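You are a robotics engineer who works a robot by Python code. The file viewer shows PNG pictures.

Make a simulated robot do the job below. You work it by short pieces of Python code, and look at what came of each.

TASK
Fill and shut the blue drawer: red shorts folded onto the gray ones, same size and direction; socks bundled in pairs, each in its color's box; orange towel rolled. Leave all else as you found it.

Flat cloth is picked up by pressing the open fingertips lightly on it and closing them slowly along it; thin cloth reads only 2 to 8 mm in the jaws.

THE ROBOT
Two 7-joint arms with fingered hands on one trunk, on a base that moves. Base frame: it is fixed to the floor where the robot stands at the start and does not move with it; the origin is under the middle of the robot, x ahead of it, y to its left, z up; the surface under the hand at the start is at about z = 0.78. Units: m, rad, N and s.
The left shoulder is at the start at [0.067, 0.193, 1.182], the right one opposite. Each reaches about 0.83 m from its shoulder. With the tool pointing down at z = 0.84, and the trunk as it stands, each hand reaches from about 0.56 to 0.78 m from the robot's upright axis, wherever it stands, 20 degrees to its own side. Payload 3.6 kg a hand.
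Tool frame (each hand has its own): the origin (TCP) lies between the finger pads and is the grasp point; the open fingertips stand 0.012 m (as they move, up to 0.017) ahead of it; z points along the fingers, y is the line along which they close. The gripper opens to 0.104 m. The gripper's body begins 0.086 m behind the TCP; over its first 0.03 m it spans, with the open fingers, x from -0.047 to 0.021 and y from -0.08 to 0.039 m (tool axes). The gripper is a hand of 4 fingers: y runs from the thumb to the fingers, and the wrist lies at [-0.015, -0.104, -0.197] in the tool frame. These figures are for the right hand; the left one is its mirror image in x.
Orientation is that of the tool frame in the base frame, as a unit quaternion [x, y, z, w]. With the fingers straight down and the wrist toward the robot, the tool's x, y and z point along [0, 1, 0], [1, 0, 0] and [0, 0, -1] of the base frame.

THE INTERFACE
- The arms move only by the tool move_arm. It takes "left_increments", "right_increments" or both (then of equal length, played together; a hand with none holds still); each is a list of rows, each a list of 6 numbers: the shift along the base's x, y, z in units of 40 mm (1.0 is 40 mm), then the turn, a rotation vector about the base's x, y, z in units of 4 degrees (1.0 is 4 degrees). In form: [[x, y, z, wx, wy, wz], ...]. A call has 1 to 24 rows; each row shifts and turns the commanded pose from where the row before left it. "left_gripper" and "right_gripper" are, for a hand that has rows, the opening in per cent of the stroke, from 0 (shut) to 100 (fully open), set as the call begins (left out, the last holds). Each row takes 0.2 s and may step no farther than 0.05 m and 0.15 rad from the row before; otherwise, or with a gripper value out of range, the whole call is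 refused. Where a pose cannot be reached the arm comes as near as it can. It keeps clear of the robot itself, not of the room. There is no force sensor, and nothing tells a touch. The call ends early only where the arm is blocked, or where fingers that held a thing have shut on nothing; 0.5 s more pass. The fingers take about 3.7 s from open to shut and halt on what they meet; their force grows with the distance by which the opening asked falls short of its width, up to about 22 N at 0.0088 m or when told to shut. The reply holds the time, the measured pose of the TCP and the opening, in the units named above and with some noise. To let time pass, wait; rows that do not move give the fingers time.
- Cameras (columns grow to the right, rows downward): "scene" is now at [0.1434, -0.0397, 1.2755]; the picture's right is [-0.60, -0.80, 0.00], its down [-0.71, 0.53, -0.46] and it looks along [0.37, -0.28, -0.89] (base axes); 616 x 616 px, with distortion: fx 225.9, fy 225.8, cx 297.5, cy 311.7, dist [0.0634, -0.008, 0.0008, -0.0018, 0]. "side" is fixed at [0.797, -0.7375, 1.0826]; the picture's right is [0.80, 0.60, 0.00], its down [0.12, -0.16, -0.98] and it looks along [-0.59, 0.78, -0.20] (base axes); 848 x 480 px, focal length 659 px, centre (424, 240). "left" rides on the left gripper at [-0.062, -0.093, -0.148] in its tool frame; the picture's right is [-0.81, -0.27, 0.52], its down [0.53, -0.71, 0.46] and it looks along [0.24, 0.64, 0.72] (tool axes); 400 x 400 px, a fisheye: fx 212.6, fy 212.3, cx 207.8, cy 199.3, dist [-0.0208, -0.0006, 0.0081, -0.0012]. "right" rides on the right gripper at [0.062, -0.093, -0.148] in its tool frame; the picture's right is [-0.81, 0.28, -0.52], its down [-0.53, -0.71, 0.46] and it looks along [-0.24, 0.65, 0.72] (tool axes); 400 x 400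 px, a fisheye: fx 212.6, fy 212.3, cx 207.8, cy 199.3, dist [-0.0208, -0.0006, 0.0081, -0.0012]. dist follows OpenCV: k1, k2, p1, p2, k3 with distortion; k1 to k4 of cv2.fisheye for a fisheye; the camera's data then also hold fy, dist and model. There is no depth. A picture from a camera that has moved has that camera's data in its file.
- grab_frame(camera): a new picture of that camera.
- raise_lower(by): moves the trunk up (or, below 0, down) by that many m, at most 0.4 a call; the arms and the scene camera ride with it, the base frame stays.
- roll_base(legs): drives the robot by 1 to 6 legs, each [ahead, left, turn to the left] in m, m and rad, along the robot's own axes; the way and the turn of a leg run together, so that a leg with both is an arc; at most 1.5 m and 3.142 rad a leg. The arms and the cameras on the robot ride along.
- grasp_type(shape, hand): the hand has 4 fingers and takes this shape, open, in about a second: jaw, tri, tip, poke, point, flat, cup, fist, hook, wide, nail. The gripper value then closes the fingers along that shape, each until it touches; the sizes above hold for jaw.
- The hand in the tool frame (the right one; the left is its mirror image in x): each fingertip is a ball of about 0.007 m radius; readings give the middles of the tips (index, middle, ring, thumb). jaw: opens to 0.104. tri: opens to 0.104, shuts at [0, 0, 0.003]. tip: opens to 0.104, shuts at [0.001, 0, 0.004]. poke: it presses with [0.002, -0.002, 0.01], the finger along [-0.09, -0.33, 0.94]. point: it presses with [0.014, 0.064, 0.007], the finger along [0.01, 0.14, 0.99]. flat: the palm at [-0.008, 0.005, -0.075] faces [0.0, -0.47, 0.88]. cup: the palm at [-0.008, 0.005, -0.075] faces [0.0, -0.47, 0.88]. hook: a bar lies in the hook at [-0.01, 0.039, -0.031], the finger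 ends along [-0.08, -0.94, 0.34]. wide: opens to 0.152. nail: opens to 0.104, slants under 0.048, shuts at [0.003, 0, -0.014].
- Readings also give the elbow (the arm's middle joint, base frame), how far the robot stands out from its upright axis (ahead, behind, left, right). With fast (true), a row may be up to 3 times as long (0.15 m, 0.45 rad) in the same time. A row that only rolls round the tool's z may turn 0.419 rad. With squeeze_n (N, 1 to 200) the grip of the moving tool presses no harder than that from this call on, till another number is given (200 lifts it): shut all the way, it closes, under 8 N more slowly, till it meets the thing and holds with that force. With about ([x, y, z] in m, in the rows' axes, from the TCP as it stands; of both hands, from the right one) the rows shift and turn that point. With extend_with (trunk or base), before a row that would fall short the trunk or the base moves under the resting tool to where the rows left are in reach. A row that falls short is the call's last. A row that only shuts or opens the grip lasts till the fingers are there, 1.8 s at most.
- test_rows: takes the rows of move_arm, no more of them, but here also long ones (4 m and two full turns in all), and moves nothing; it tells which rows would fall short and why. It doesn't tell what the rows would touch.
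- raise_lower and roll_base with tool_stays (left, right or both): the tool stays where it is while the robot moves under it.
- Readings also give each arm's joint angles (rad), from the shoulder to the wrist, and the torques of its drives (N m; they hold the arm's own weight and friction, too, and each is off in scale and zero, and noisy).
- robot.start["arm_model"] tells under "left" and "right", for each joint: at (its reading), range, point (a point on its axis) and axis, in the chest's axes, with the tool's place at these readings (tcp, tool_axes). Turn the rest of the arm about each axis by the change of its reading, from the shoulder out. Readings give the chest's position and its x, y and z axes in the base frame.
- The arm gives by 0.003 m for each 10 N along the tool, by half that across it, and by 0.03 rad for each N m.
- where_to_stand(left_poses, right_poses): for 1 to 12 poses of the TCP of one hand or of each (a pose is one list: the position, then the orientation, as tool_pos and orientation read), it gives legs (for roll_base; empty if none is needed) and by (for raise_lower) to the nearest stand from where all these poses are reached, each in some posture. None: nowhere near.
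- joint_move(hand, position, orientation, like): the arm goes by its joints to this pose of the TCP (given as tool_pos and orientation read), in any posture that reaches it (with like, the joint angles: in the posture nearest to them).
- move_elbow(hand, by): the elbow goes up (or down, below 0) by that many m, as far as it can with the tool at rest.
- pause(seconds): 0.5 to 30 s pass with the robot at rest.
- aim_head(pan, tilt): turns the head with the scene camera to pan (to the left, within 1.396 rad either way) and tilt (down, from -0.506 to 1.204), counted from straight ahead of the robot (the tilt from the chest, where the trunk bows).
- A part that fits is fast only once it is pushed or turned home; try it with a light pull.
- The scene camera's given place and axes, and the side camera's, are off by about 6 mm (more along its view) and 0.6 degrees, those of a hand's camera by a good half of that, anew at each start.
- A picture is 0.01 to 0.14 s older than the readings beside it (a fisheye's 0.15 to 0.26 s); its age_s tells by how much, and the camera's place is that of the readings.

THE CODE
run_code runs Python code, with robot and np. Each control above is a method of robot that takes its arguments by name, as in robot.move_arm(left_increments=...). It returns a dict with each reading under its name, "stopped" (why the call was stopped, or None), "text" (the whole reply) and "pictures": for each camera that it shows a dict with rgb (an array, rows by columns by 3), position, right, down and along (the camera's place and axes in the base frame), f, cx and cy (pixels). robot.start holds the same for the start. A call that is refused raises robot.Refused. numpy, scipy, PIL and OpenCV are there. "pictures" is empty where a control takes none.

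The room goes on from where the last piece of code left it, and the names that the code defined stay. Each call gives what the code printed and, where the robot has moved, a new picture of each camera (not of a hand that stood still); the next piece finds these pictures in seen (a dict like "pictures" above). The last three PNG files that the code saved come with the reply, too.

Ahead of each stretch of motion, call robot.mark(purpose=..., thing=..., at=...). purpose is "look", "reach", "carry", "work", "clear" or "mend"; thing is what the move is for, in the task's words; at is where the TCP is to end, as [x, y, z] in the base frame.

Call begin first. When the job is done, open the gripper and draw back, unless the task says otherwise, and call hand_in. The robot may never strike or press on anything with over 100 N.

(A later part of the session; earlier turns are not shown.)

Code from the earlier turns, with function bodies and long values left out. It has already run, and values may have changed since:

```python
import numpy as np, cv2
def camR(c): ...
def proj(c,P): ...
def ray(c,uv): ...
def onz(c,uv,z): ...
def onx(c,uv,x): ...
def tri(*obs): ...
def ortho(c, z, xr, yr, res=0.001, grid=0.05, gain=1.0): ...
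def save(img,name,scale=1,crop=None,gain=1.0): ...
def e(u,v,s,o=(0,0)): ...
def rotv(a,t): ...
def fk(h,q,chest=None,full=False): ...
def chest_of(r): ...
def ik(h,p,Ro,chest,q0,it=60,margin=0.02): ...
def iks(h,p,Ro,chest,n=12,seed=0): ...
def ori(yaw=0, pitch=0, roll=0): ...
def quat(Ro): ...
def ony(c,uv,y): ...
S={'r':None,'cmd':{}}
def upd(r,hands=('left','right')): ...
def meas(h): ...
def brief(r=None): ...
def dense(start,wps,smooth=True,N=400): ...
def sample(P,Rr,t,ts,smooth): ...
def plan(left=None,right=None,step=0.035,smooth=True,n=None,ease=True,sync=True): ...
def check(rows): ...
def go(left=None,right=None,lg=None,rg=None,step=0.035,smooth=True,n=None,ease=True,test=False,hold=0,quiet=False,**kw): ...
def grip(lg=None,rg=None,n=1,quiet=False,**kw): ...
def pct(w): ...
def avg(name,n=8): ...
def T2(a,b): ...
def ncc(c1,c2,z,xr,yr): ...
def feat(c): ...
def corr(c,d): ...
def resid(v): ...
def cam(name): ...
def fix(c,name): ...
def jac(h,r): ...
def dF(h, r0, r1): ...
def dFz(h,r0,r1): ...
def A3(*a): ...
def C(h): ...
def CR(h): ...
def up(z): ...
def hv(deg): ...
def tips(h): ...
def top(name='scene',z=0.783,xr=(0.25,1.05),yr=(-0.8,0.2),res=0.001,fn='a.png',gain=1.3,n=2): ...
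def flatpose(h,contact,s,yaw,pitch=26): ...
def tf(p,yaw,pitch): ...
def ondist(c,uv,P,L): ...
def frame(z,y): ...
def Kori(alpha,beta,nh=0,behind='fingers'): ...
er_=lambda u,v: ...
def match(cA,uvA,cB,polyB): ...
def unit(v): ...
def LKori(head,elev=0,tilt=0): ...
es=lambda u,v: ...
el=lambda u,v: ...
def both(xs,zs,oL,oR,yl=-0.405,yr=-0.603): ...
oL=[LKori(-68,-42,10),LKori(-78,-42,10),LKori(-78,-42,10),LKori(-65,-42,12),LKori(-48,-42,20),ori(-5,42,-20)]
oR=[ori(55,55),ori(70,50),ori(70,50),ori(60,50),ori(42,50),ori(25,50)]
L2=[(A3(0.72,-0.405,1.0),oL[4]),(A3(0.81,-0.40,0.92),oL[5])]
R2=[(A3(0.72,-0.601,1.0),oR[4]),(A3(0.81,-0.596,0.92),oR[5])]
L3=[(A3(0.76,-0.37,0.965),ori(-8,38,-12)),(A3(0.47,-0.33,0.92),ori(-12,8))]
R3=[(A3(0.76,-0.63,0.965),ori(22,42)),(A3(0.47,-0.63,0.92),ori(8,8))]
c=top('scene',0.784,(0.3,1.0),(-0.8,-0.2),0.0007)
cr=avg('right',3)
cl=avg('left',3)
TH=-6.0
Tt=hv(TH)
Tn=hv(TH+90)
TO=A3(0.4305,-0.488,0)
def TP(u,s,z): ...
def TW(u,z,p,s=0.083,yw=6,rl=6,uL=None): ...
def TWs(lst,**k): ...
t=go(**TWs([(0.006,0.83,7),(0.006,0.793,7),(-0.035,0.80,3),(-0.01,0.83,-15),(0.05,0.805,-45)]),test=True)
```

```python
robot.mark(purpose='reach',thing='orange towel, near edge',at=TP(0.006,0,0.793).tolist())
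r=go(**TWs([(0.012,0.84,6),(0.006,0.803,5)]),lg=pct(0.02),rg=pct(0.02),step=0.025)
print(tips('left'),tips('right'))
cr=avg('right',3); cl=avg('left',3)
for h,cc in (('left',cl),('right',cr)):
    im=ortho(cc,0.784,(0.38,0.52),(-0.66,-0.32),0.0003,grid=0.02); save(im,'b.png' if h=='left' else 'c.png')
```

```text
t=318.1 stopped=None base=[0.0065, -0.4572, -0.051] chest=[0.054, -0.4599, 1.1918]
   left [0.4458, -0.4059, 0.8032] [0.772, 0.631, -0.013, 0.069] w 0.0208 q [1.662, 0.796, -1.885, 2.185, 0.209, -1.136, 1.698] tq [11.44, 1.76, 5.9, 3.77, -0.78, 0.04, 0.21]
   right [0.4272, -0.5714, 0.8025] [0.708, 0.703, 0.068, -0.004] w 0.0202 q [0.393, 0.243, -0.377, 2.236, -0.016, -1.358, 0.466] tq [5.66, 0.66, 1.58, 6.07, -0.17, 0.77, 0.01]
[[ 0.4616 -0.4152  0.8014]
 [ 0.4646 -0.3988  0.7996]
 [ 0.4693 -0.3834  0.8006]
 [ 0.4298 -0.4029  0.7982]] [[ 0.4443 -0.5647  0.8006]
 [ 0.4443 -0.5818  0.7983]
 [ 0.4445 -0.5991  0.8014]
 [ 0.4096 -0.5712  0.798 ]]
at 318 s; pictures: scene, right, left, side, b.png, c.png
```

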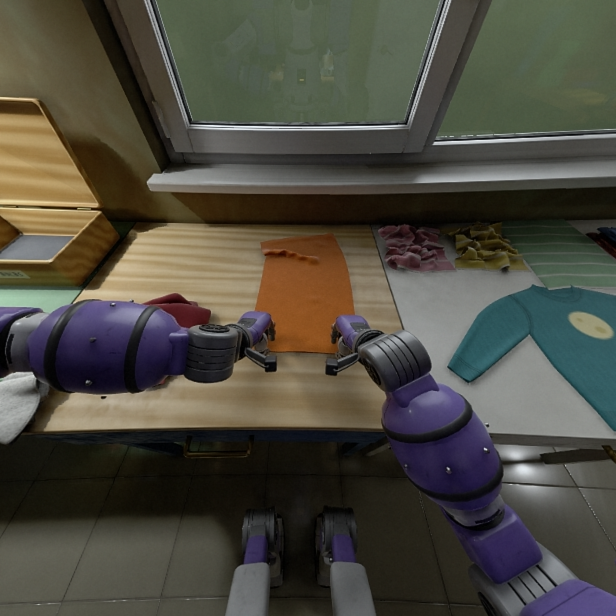

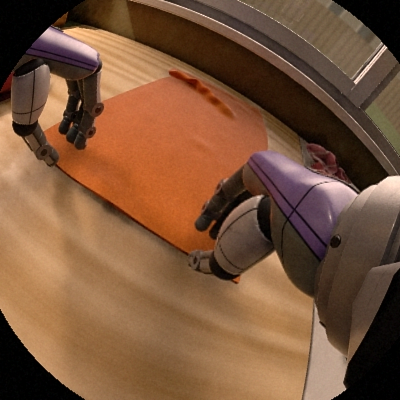

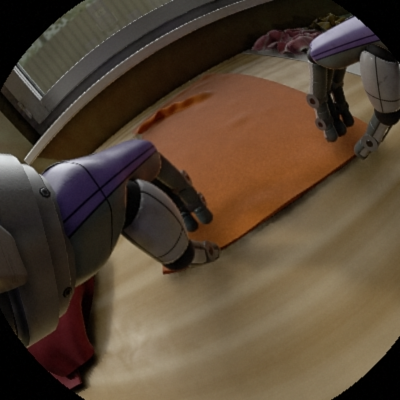

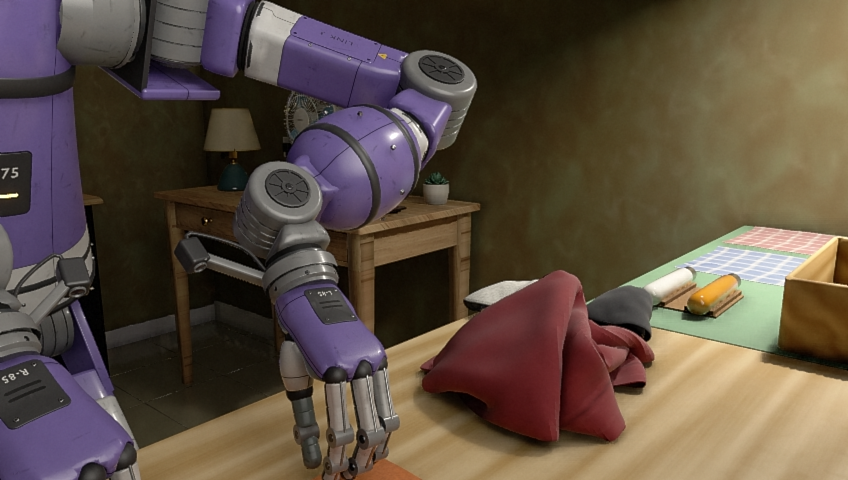

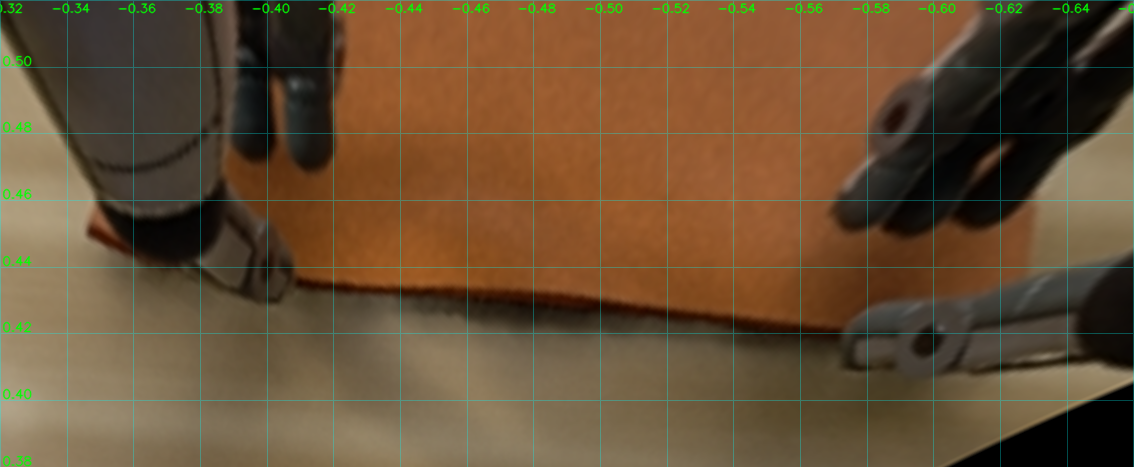

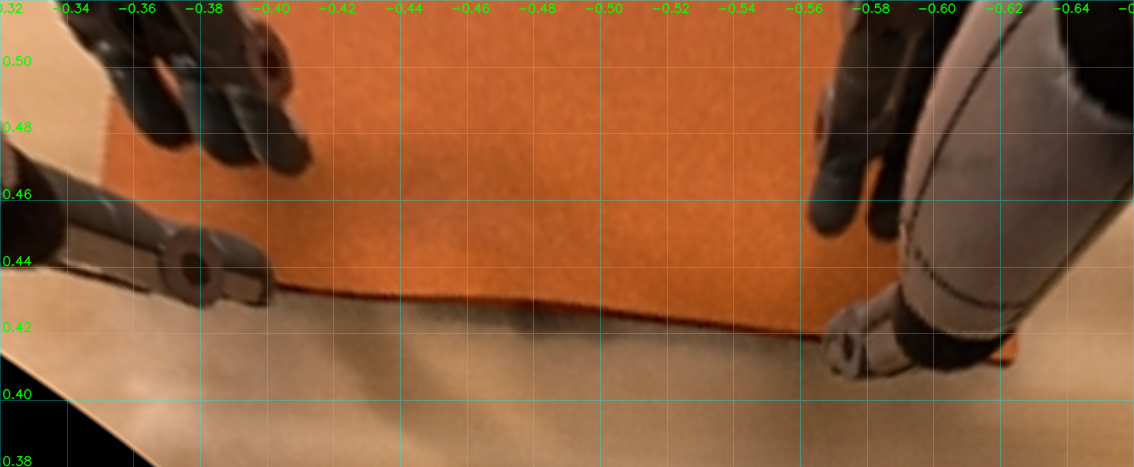

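```python
r0=S['r']
r=go(left=[TP(0.002,0.083,0.7925)],right=[TP(0.006,-0.083,0.7925)],step=0.006,quiet=True)
print(dFz('left',r0,r),dFz('right',r0,r))
r=grip(lg=0,rg=0,squeeze_n=10)
def hands(sc=4,fn='a.png',crop=(0,100,260,330),g=1.25,n=2):
    cr=avg('right',n); cl=avg('left',n)
    x0,y0,x1,y1=crop
    A=cl['rgb'][y0:y1,400-x1:400-x0]; B=cr['rgb'][y0:y1,x0:x1]
    save(A,'b.png',scale=sc,gain=g+0.2); save(B,'c.png',scale=sc,gain=g); return cl,cr
cl,cr=hands()
```

```text
2.8 4.9
t=320.8 stopped=None base=[0.0065, -0.4572, -0.051] chest=[0.0537, -0.46, 1.1918]
   left [0.4415, -0.4063, 0.7951] [0.773, 0.63, -0.012, 0.071] w 0.0 q [1.635, 0.792, -1.888, 2.178, 0.175, -1.134, 1.709] tq [9.56, 2.22, 3.71, 2.89, -0.1, -0.23, 0.16]
   right [0.4281, -0.5717, 0.7944] [0.708, 0.703, 0.068, -0.005] w 0.0 q [0.386, 0.244, -0.377, 2.213, -0.017, -1.326, 0.466] tq [4.28, 0.66, 1.41, 4.32, -0.18, 0.1, -0.06]
at 321 s; pictures: scene, right, left, side, b.png, c.png
```

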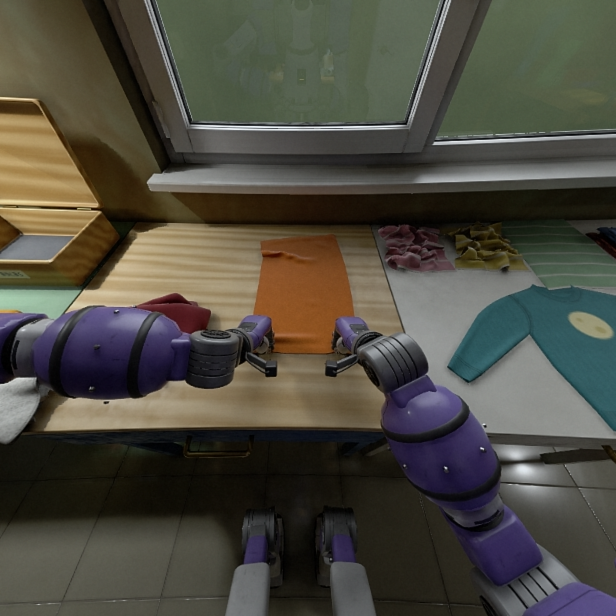

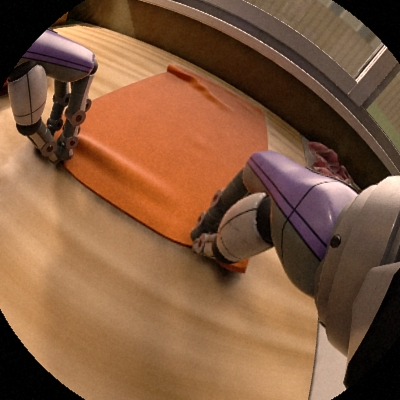

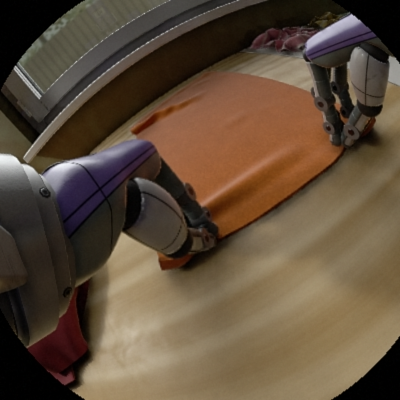

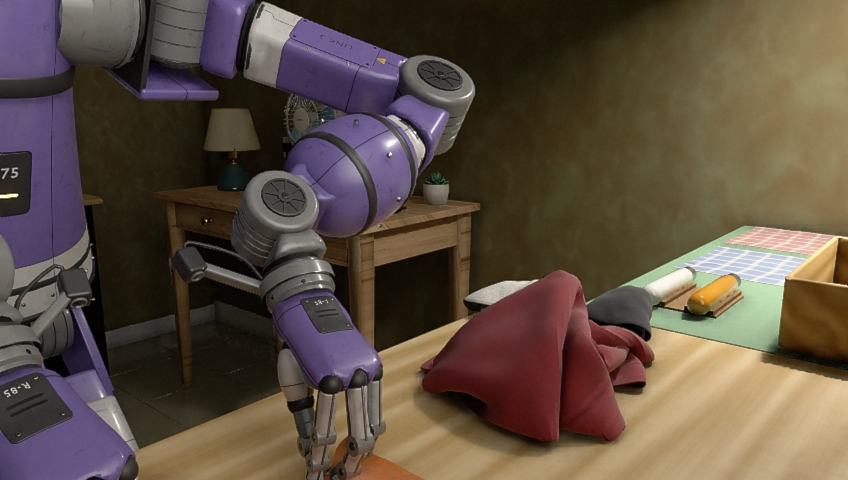

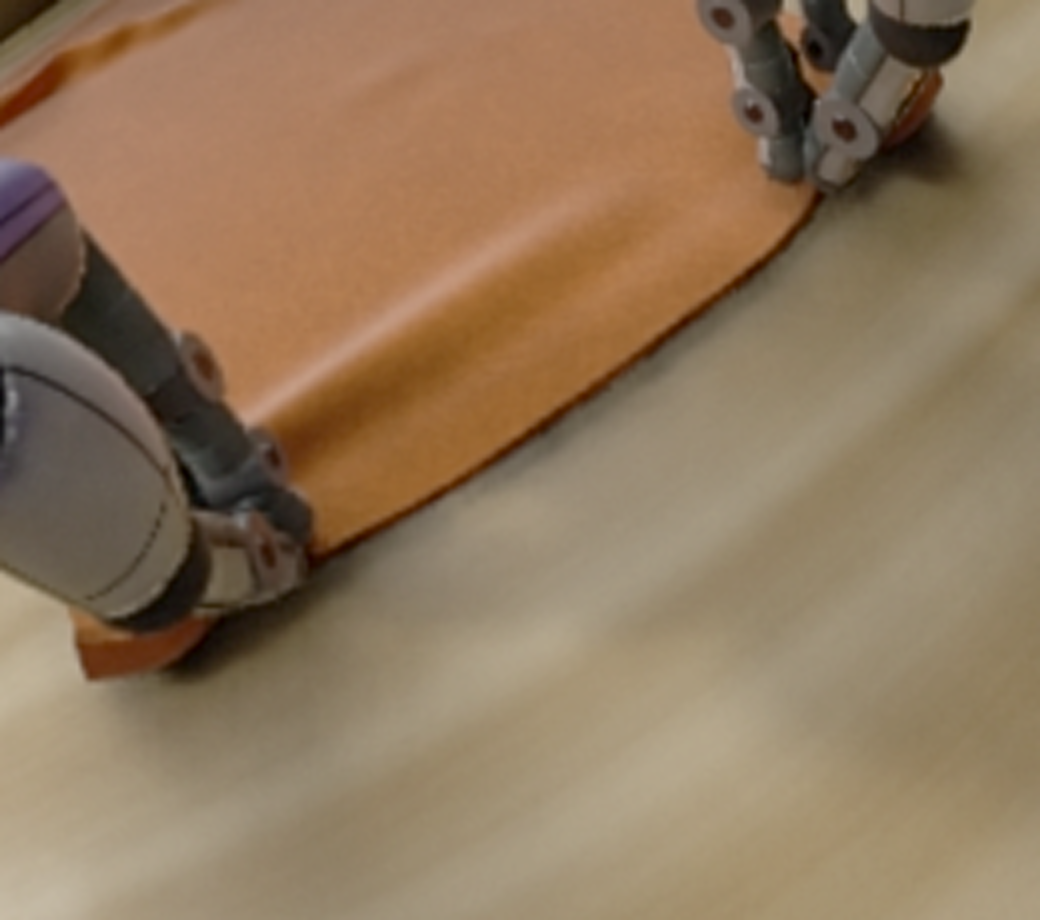

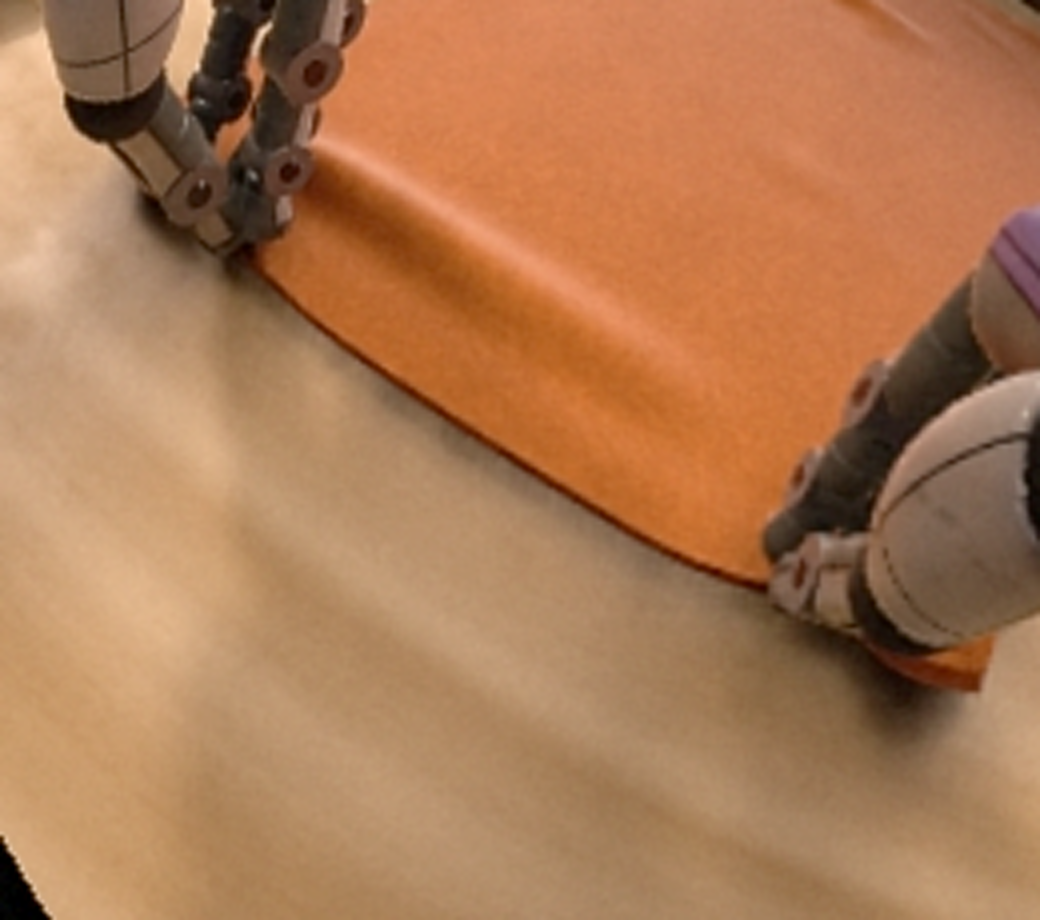

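```python
robot.mark(purpose='work',thing='orange towel, roll',at=TP(-0.035,0,0.81).tolist())
r=go(**TWs([(-0.005,0.803,2),(-0.035,0.812,-5)]),step=0.012)
cl,cr=hands()
```

```text
t=322.3 stopped=None base=[0.0065, -0.4572, -0.051] chest=[0.054, -0.46, 1.192]
   left [0.4047, -0.4018, 0.813] [0.776, 0.627, -0.069, 0.002] w 0.0 q [1.733, 0.813, -1.89, 2.267, 0.459, -1.169, 1.627] tq [11.45, 1.15, 5.87, 3.4, -0.57, 0.13, 0.16]
   right [0.3873, -0.5678, 0.8119] [0.705, 0.706, 0.007, -0.066] w 0.0 q [0.419, 0.229, -0.374, 2.316, 0.065, -1.621, 0.454] tq [6.57, 0.15, 1.33, 5.28, -0.09, 0.53, 0.0]
at 322 s; pictures: scene, right, left, side, b.png, c.png
```

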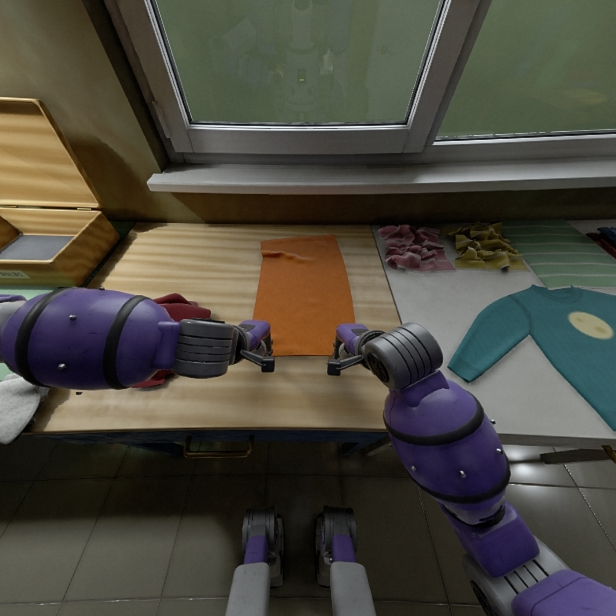

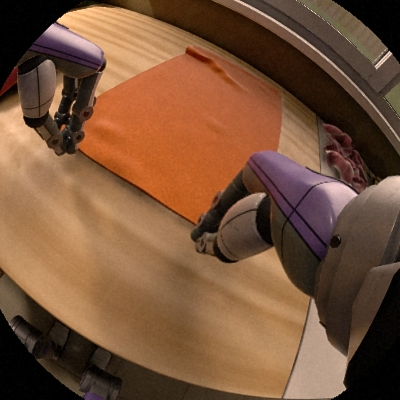

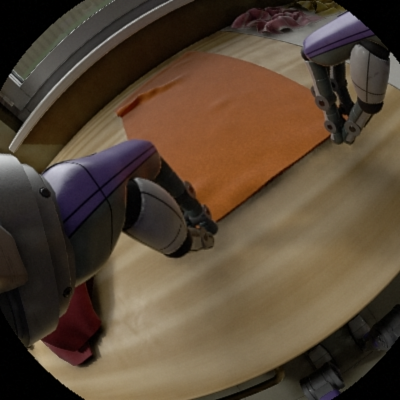

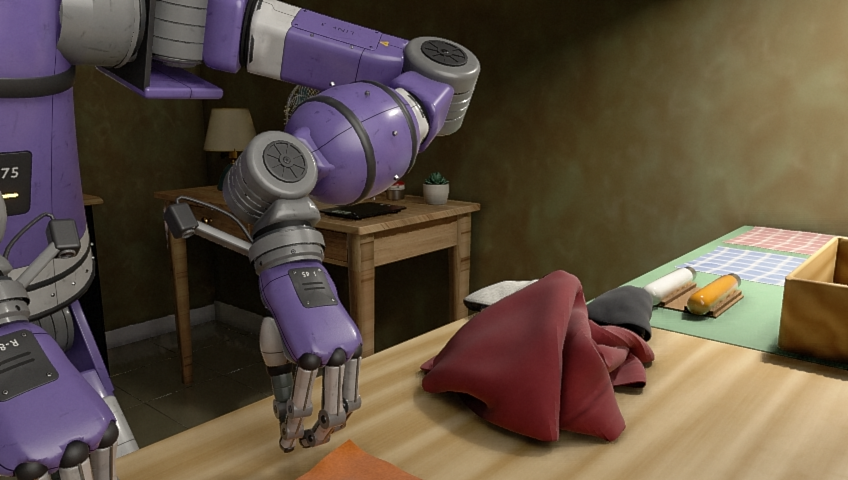

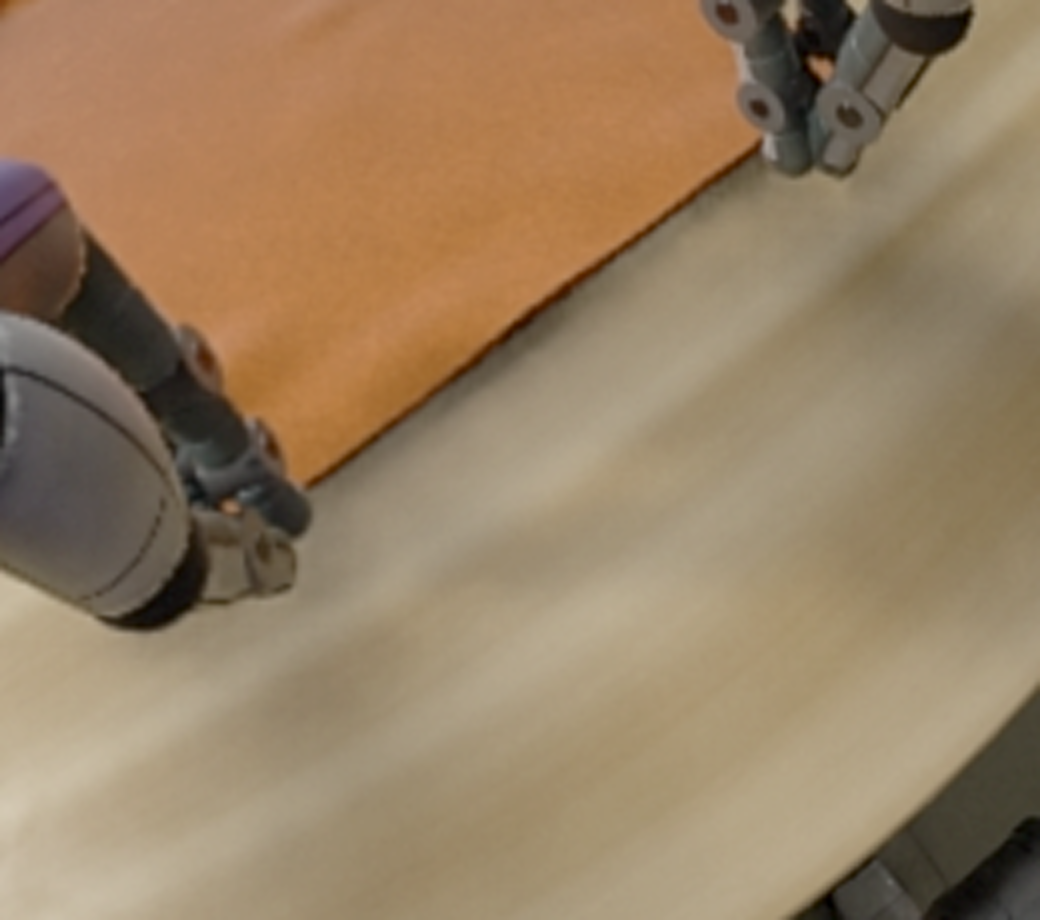

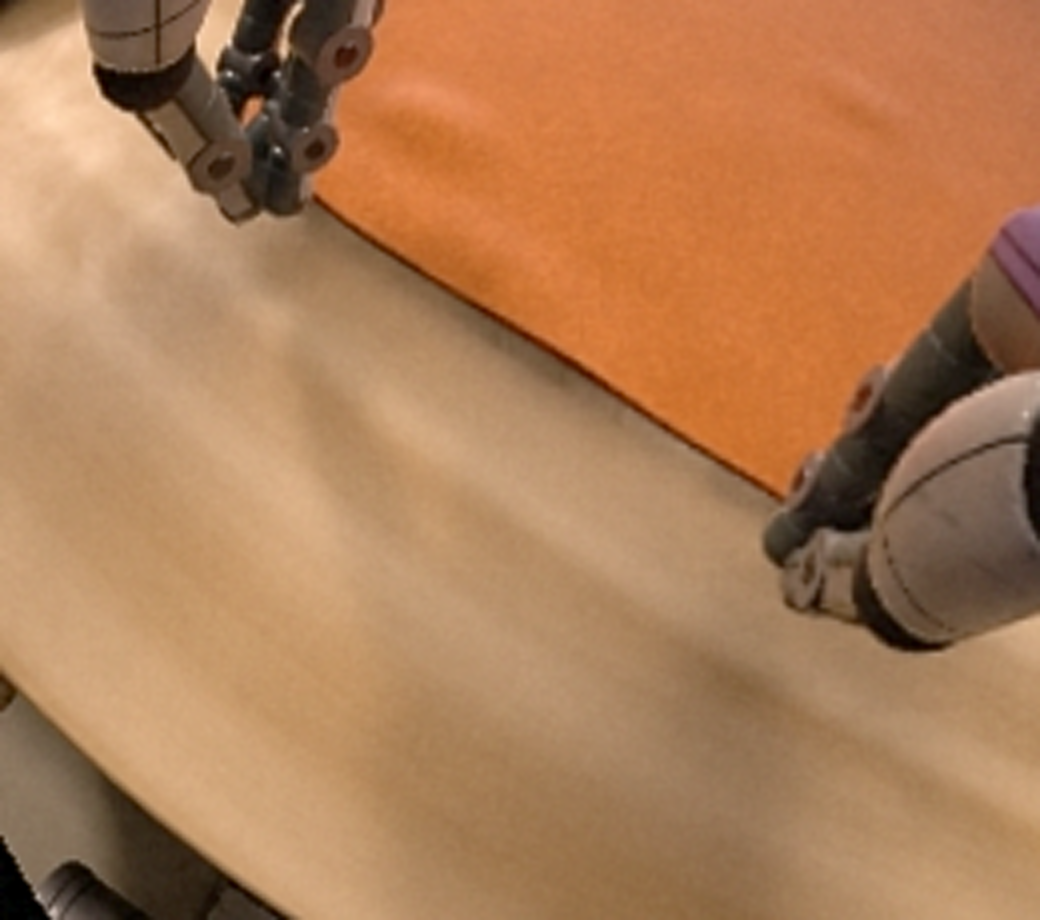

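```python
def edgeview(xr=(0.36,0.56),yr=(-0.68,-0.30),z=0.784,res=0.00035,n=2):
    cr=avg('right',n); cl=avg('left',n)
    a=ortho(cl,z,xr,yr,res,grid=0.02,gain=1.3); b=ortho(cr,z,xr,yr,res,grid=0.02,gain=1.1)
    save(np.vstack([a,b]),'b.png'); return cl,cr
cl,cr=edgeview()
```

```text
at 322 s; pictures: b.png
```

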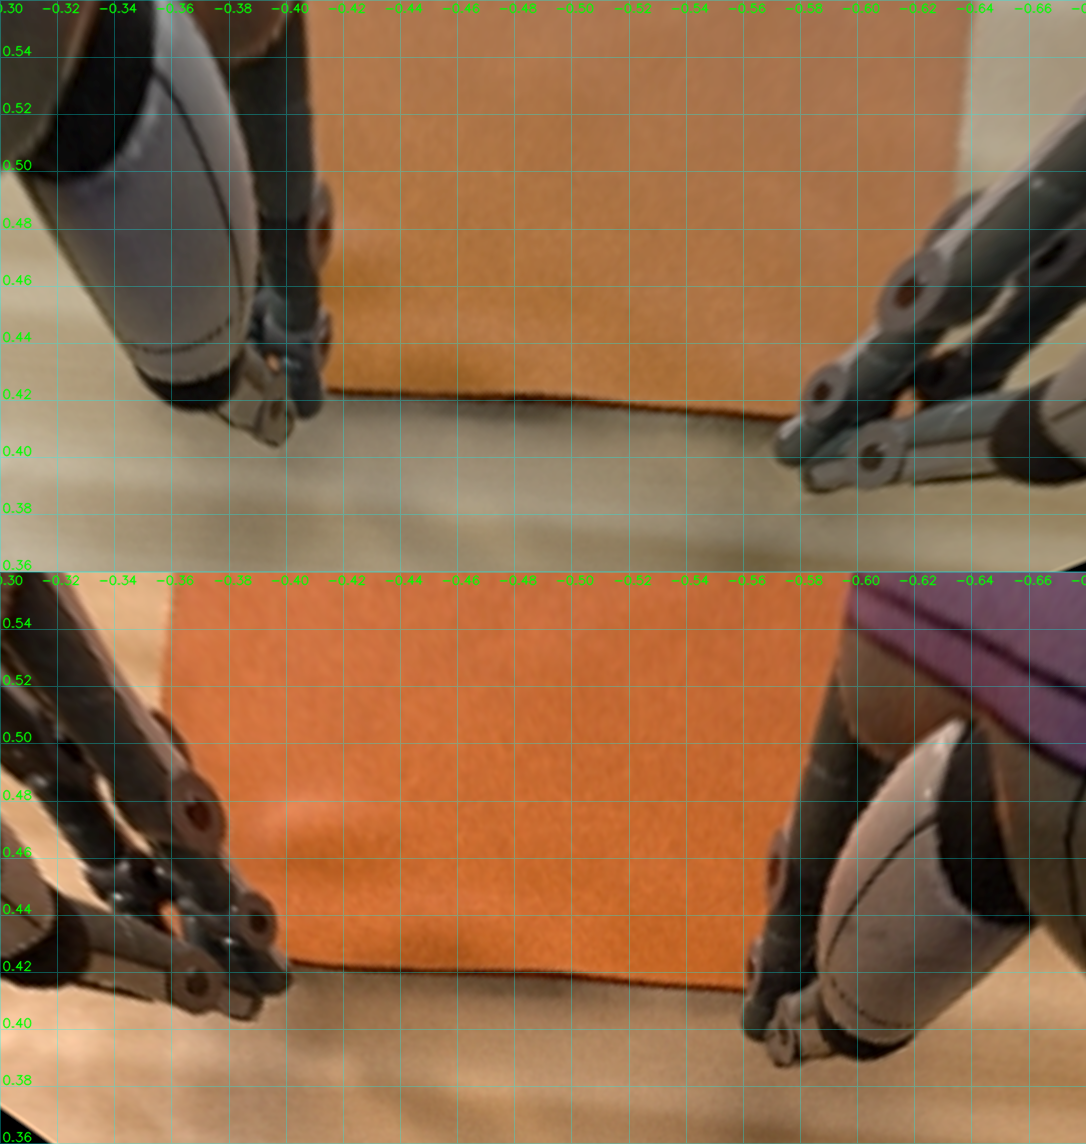

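```python
robot.mark(purpose='mend',thing='orange towel, near edge',at=TP(0.013,0,0.793).tolist())
a=TW(0.016,0.808,3.5,uL=0.010); b=TW(0.016,0.7935,3.5,uL=0.010)
r0=go(left=[a[0]],right=[a[1]],lg=pct(0.045),rg=pct(0.045),n=6,quiet=True)
r=go(left=[b[0]],right=[b[1]],step=0.006,quiet=True)
print(dFz('left',r0,r),dFz('right',r0,r),tips('left'),tips('right'))
r=grip(lg=0,rg=0,squeeze_n=10)
cl,cr=hands()
```

```text
1.2 3.7 [[ 0.4776 -0.4185  0.7934]
 [ 0.4814 -0.4028  0.7919]
 [ 0.484  -0.3851  0.7937]
 [ 0.4183 -0.4004  0.79  ]] [[ 0.4667 -0.5664  0.7926]
 [ 0.4666 -0.5834  0.7905]
 [ 0.468  -0.5994  0.7941]
 [ 0.4084 -0.5731  0.7893]]
t=327.8 stopped=None base=[0.0065, -0.4572, -0.051] chest=[0.0532, -0.4601, 1.1928]
   left [0.4485, -0.4069, 0.7952] [0.775, 0.63, -0.022, 0.055] w 0.001 q [1.667, 0.777, -1.888, 2.142, 0.255, -1.107, 1.677] tq [10.71, 1.84, 5.06, 2.59, -0.49, -0.2, 0.12]
   right [0.4376, -0.5729, 0.7954] [0.707, 0.705, 0.057, -0.015] w 0.0 q [0.433, 0.232, -0.365, 2.175, 0.021, -1.363, 0.445] tq [4.46, 0.87, 1.23, 4.13, -0.09, 0.09, -0.05]
at 328 s; pictures: scene, right, left, side, b.png, c.png
```

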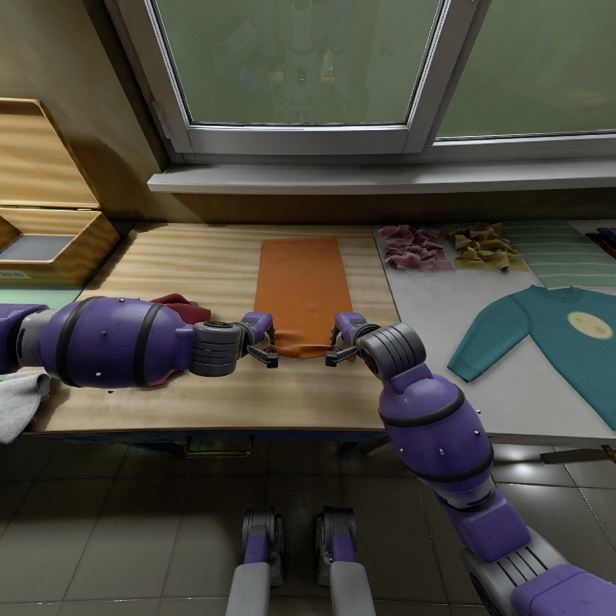

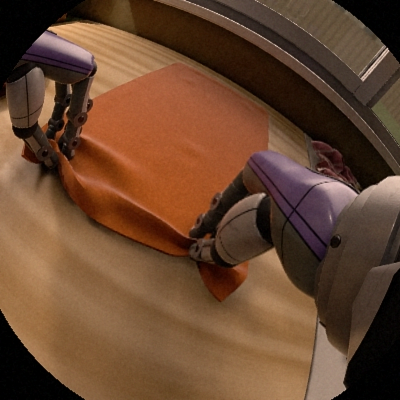

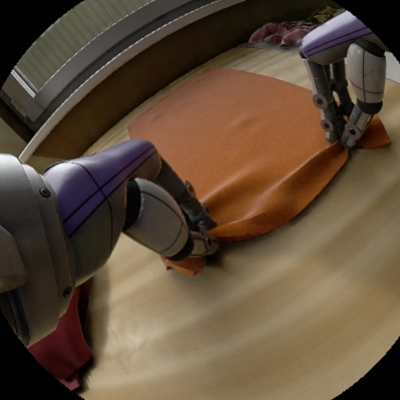

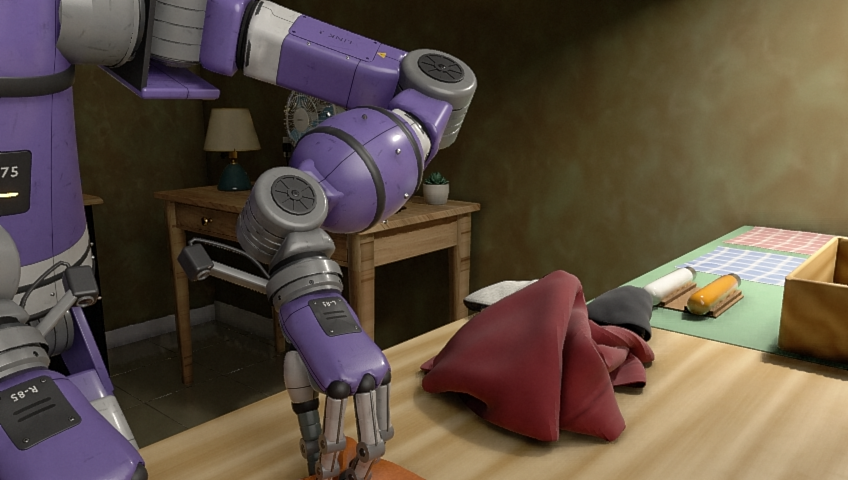

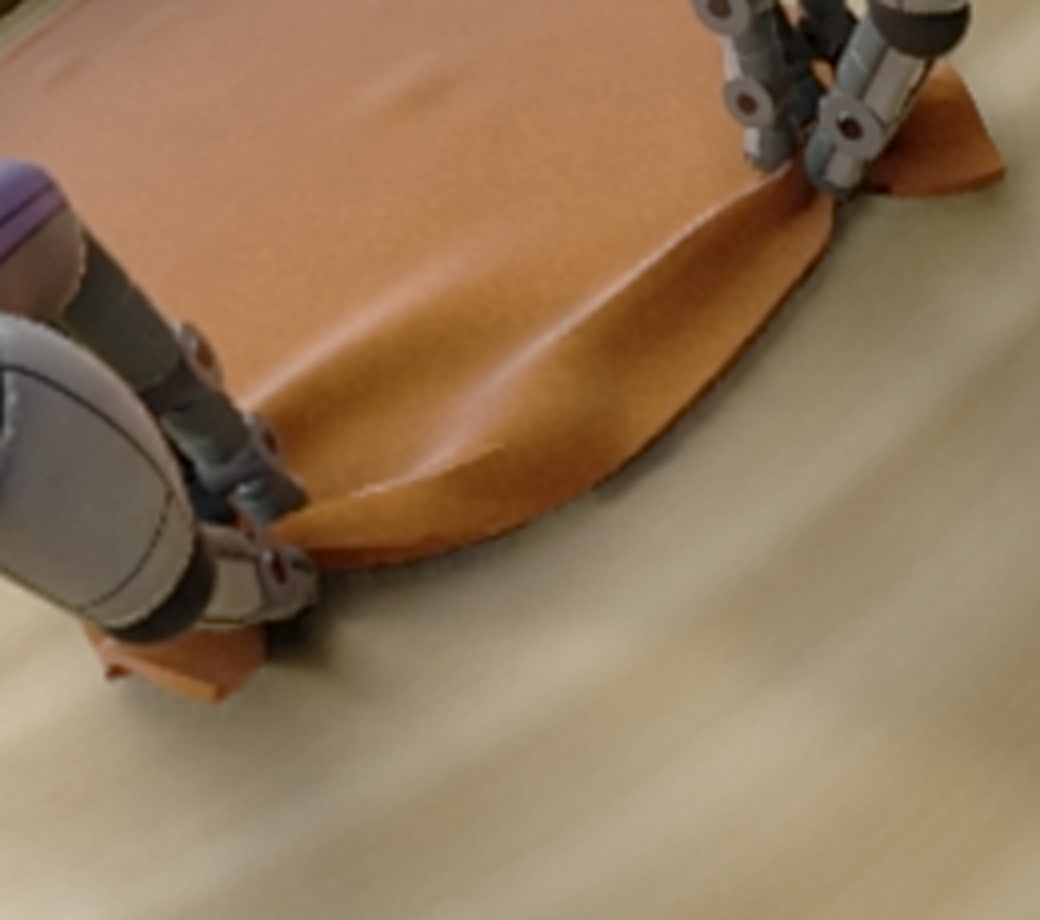

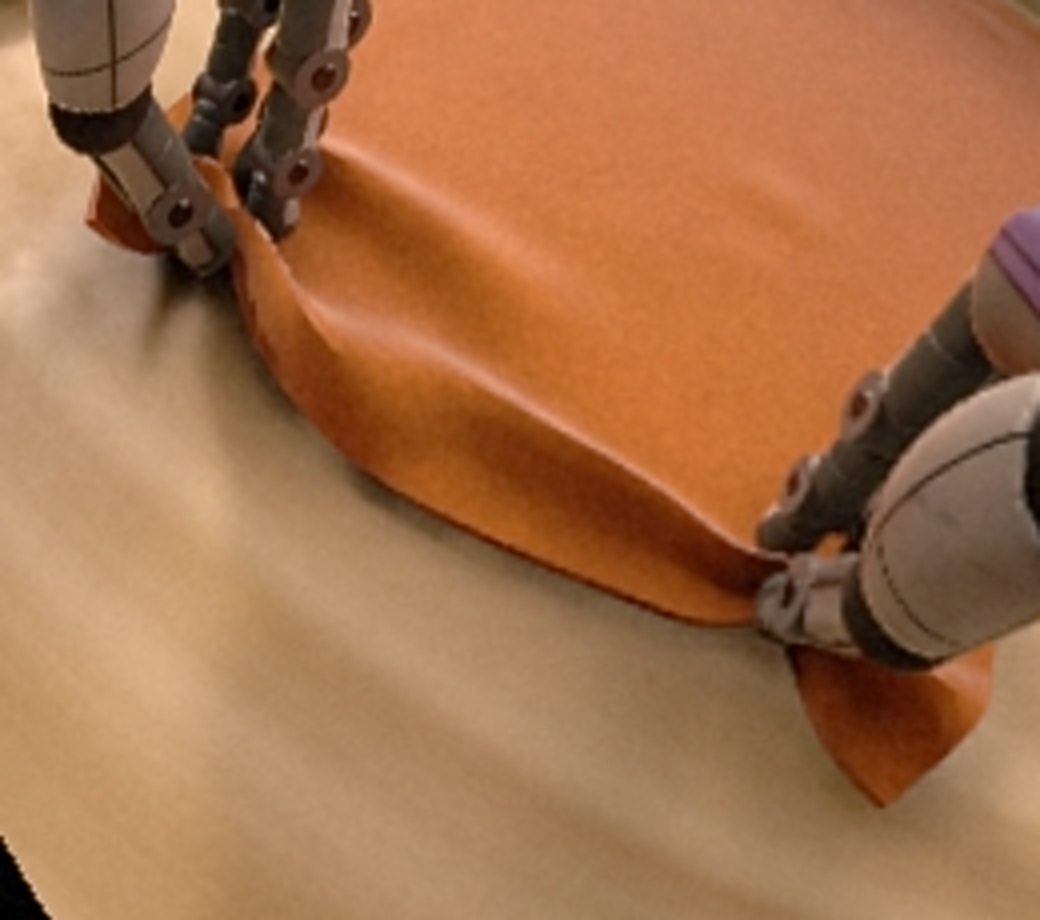

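```python
robot.mark(purpose='work',thing='orange towel, roll',at=TP(0.08,0,0.808).tolist())
a=[TW(0.02,0.815,-5,uL=0.015),TW(0.045,0.828,-22,uL=0.04),TW(0.08,0.811,-42,uL=0.076)]
r=go(left=[x[0] for x in a],right=[x[1] for x in a],step=0.028)
cl,cr=hands(crop=(0,60,300,340),sc=3.5)
```

```text
t=330.1 stopped=None base=[0.0065, -0.4572, -0.051] chest=[0.0537, -0.46, 1.1926]
   left [0.5154, -0.4136, 0.8118] [0.737, 0.572, -0.264, -0.244] w 0.0003 q [1.857, 0.368, -1.803, 1.169, 1.672, -1.234, 0.616] tq [16.86, -0.26, 6.0, 0.69, -0.08, 0.03, 0.17]
   right [0.5016, -0.5797, 0.8117] [0.645, 0.672, -0.22, -0.289] w 0.0 q [1.23, 0.22, -0.569, 1.251, 0.686, -1.862, 0.443] tq [17.0, 0.1, 3.2, 5.07, 0.09, -0.08, -0.05]
at 330 s; pictures: scene, right, left, side, b.png, c.png
```

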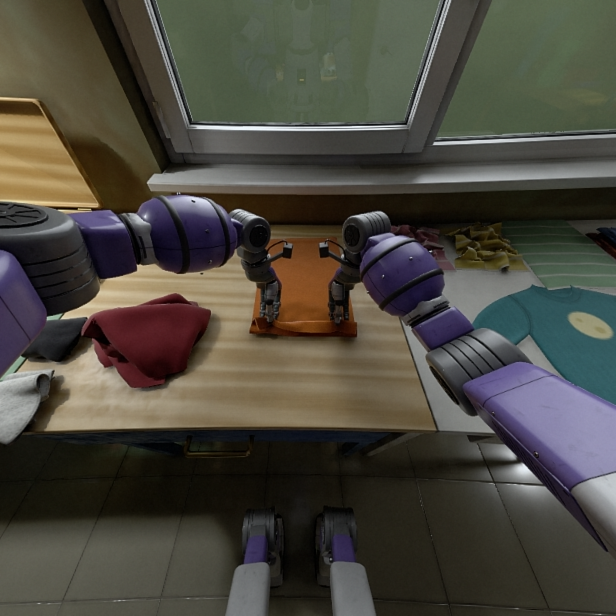

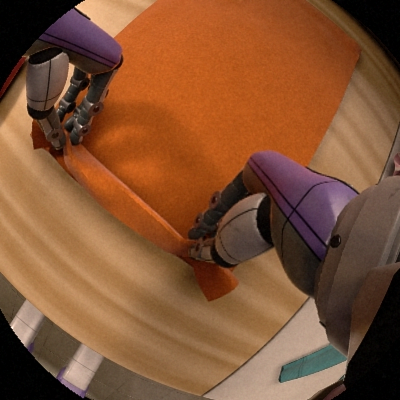

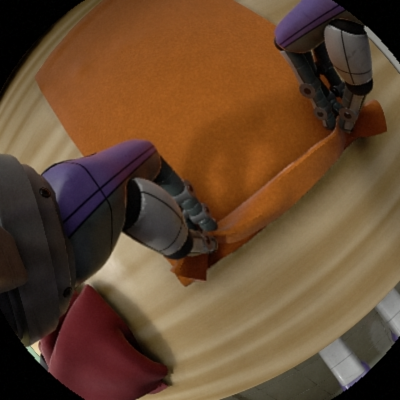

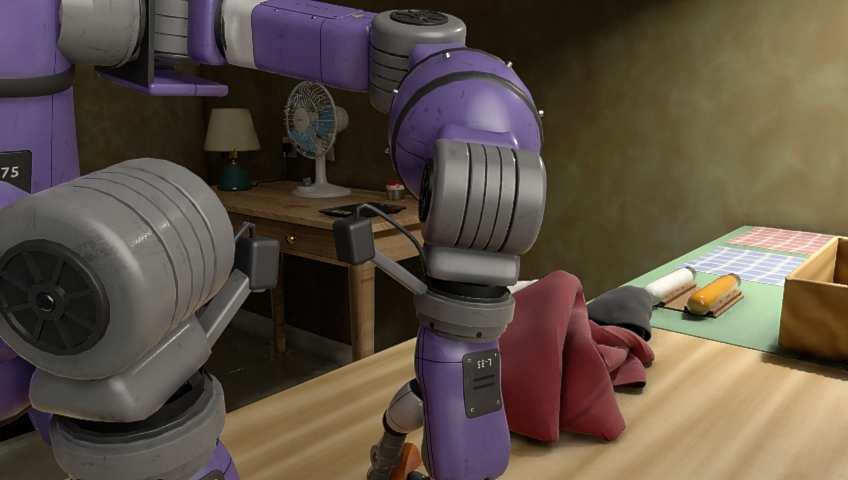

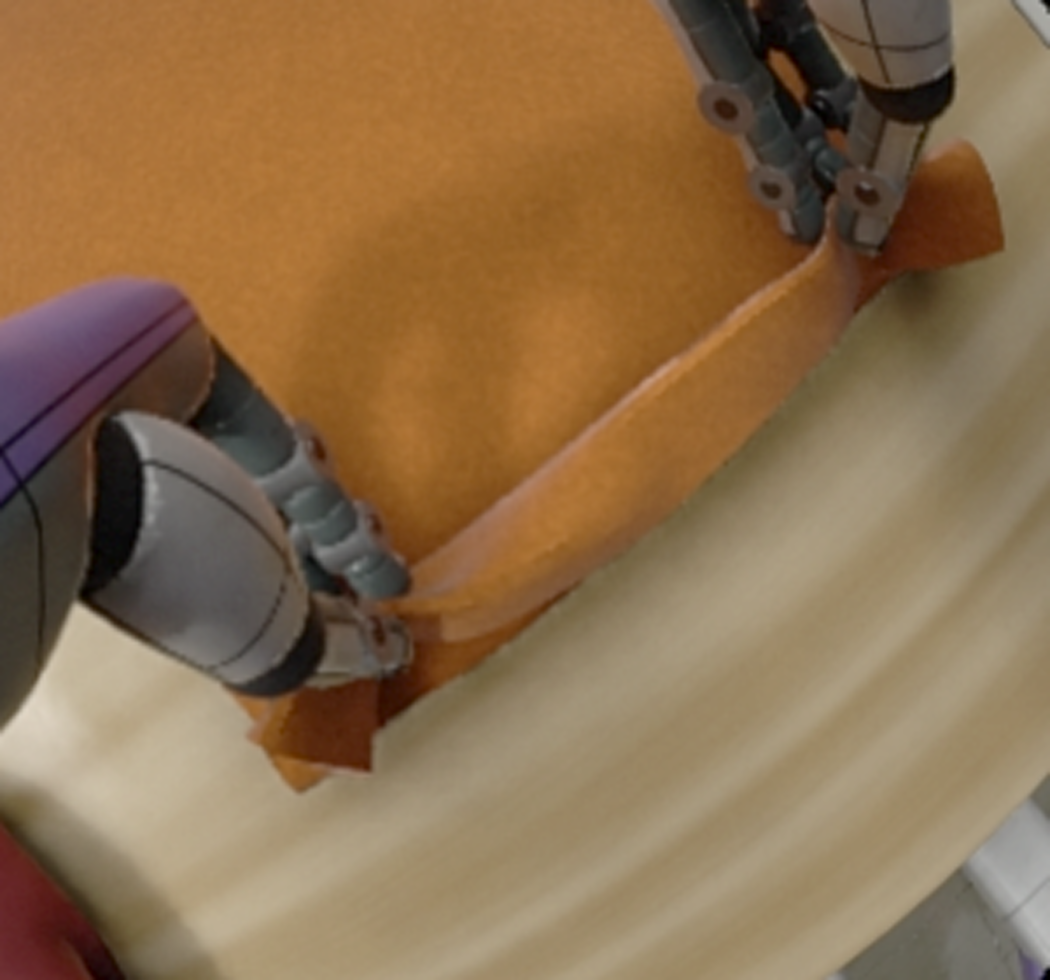

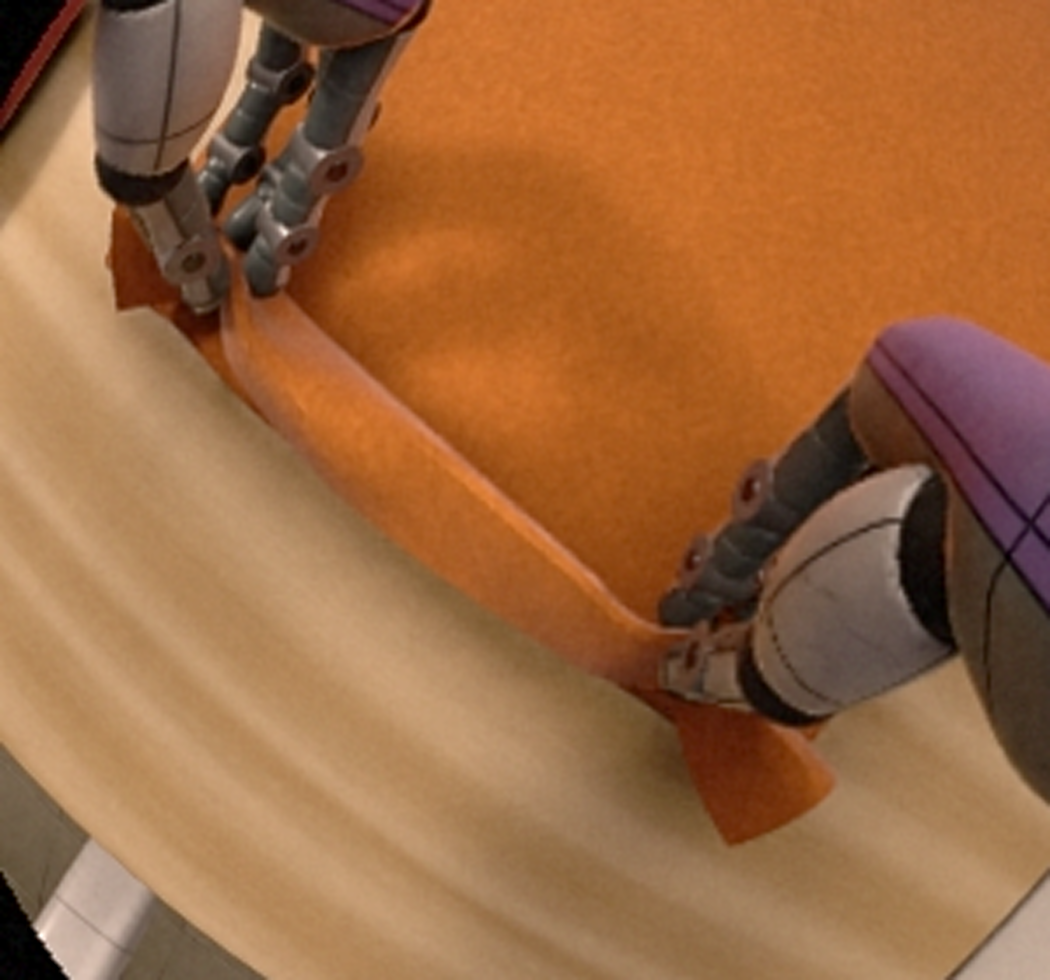

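```python
c=avg('scene',4); save(c['rgb'],'a.png',scale=8,crop=(235,270,375,350),gain=1.5)
print(onz(c,(250,332),0.785),onz(c,(357,335),0.785))
```

```text
[ 0.49360184 -0.35642899  0.785     ] [ 0.46862224 -0.63238417  0.785     ]
at 330 s; pictures: a.png
```

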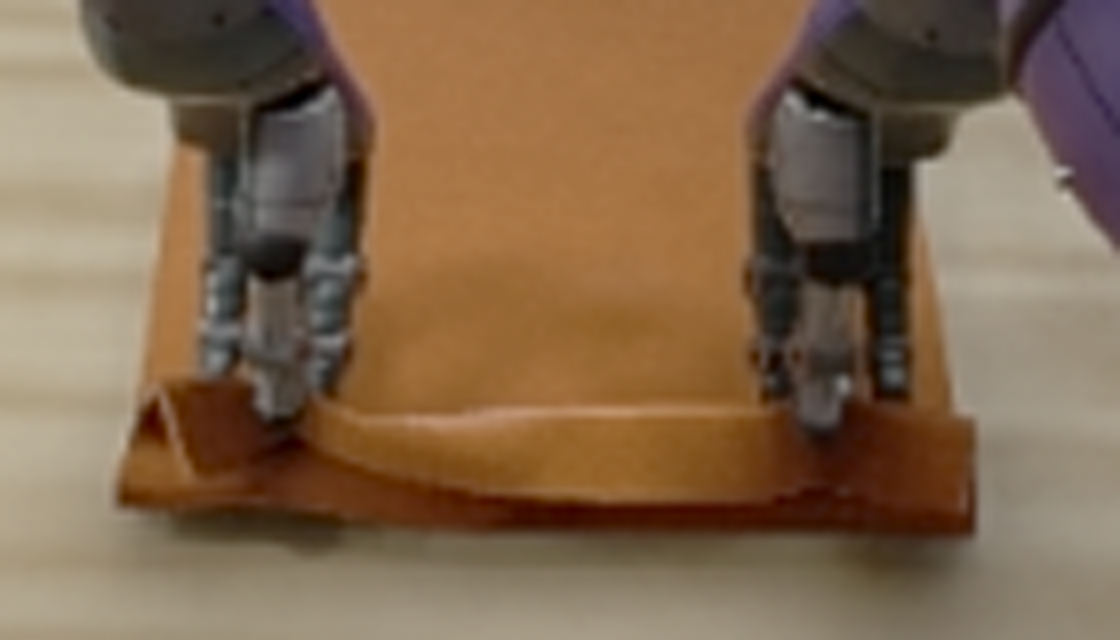

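```python
a=[TW(0.097,0.812,-42,uL=0.093),TW(0.112,0.806,-40,uL=0.108)]
r=go(left=[x[0] for x in a],right=[x[1] for x in a],step=0.015,quiet=True)
a=[TW(0.114,0.808,-37,uL=0.110),TW(0.125,0.815,-28,uL=0.121),TW(0.135,0.828,-15,uL=0.131),TW(0.125,0.855,-2,uL=0.121)]
r=go(left=[x[0] for x in a],right=[x[1] for x in a],lg=pct(0.09),rg=pct(0.09),n=10)
cl,cr=hands(crop=(0,60,300,340),sc=3.5)
c=avg('scene',2); save(c['rgb'],'a.png',scale=8,crop=(235,270,375,350),gain=1.5)
```

```text
t=333.8 stopped=None base=[0.0065, -0.4572, -0.051] chest=[0.0541, -0.46, 1.1922]
   left [0.5602, -0.4181, 0.8552] [0.776, 0.628, -0.053, 0.02] w 0.0893 q [1.953, 0.641, -1.874, 1.782, 0.824, -0.902, 1.349] tq [15.67, -0.11, 7.73, 1.67, -0.44, 0.18, 0.17]
   right [0.5459, -0.5845, 0.8548] [0.705, 0.707, 0.022, -0.051] w 0.0893 q [1.021, 0.429, -0.599, 1.845, 0.408, -1.48, 0.663] tq [14.93, 1.08, 4.99, 4.64, -0.16, 0.55, -0.03]
at 334 s; pictures: scene, right, left, side, b.png, c.png, a.png
```

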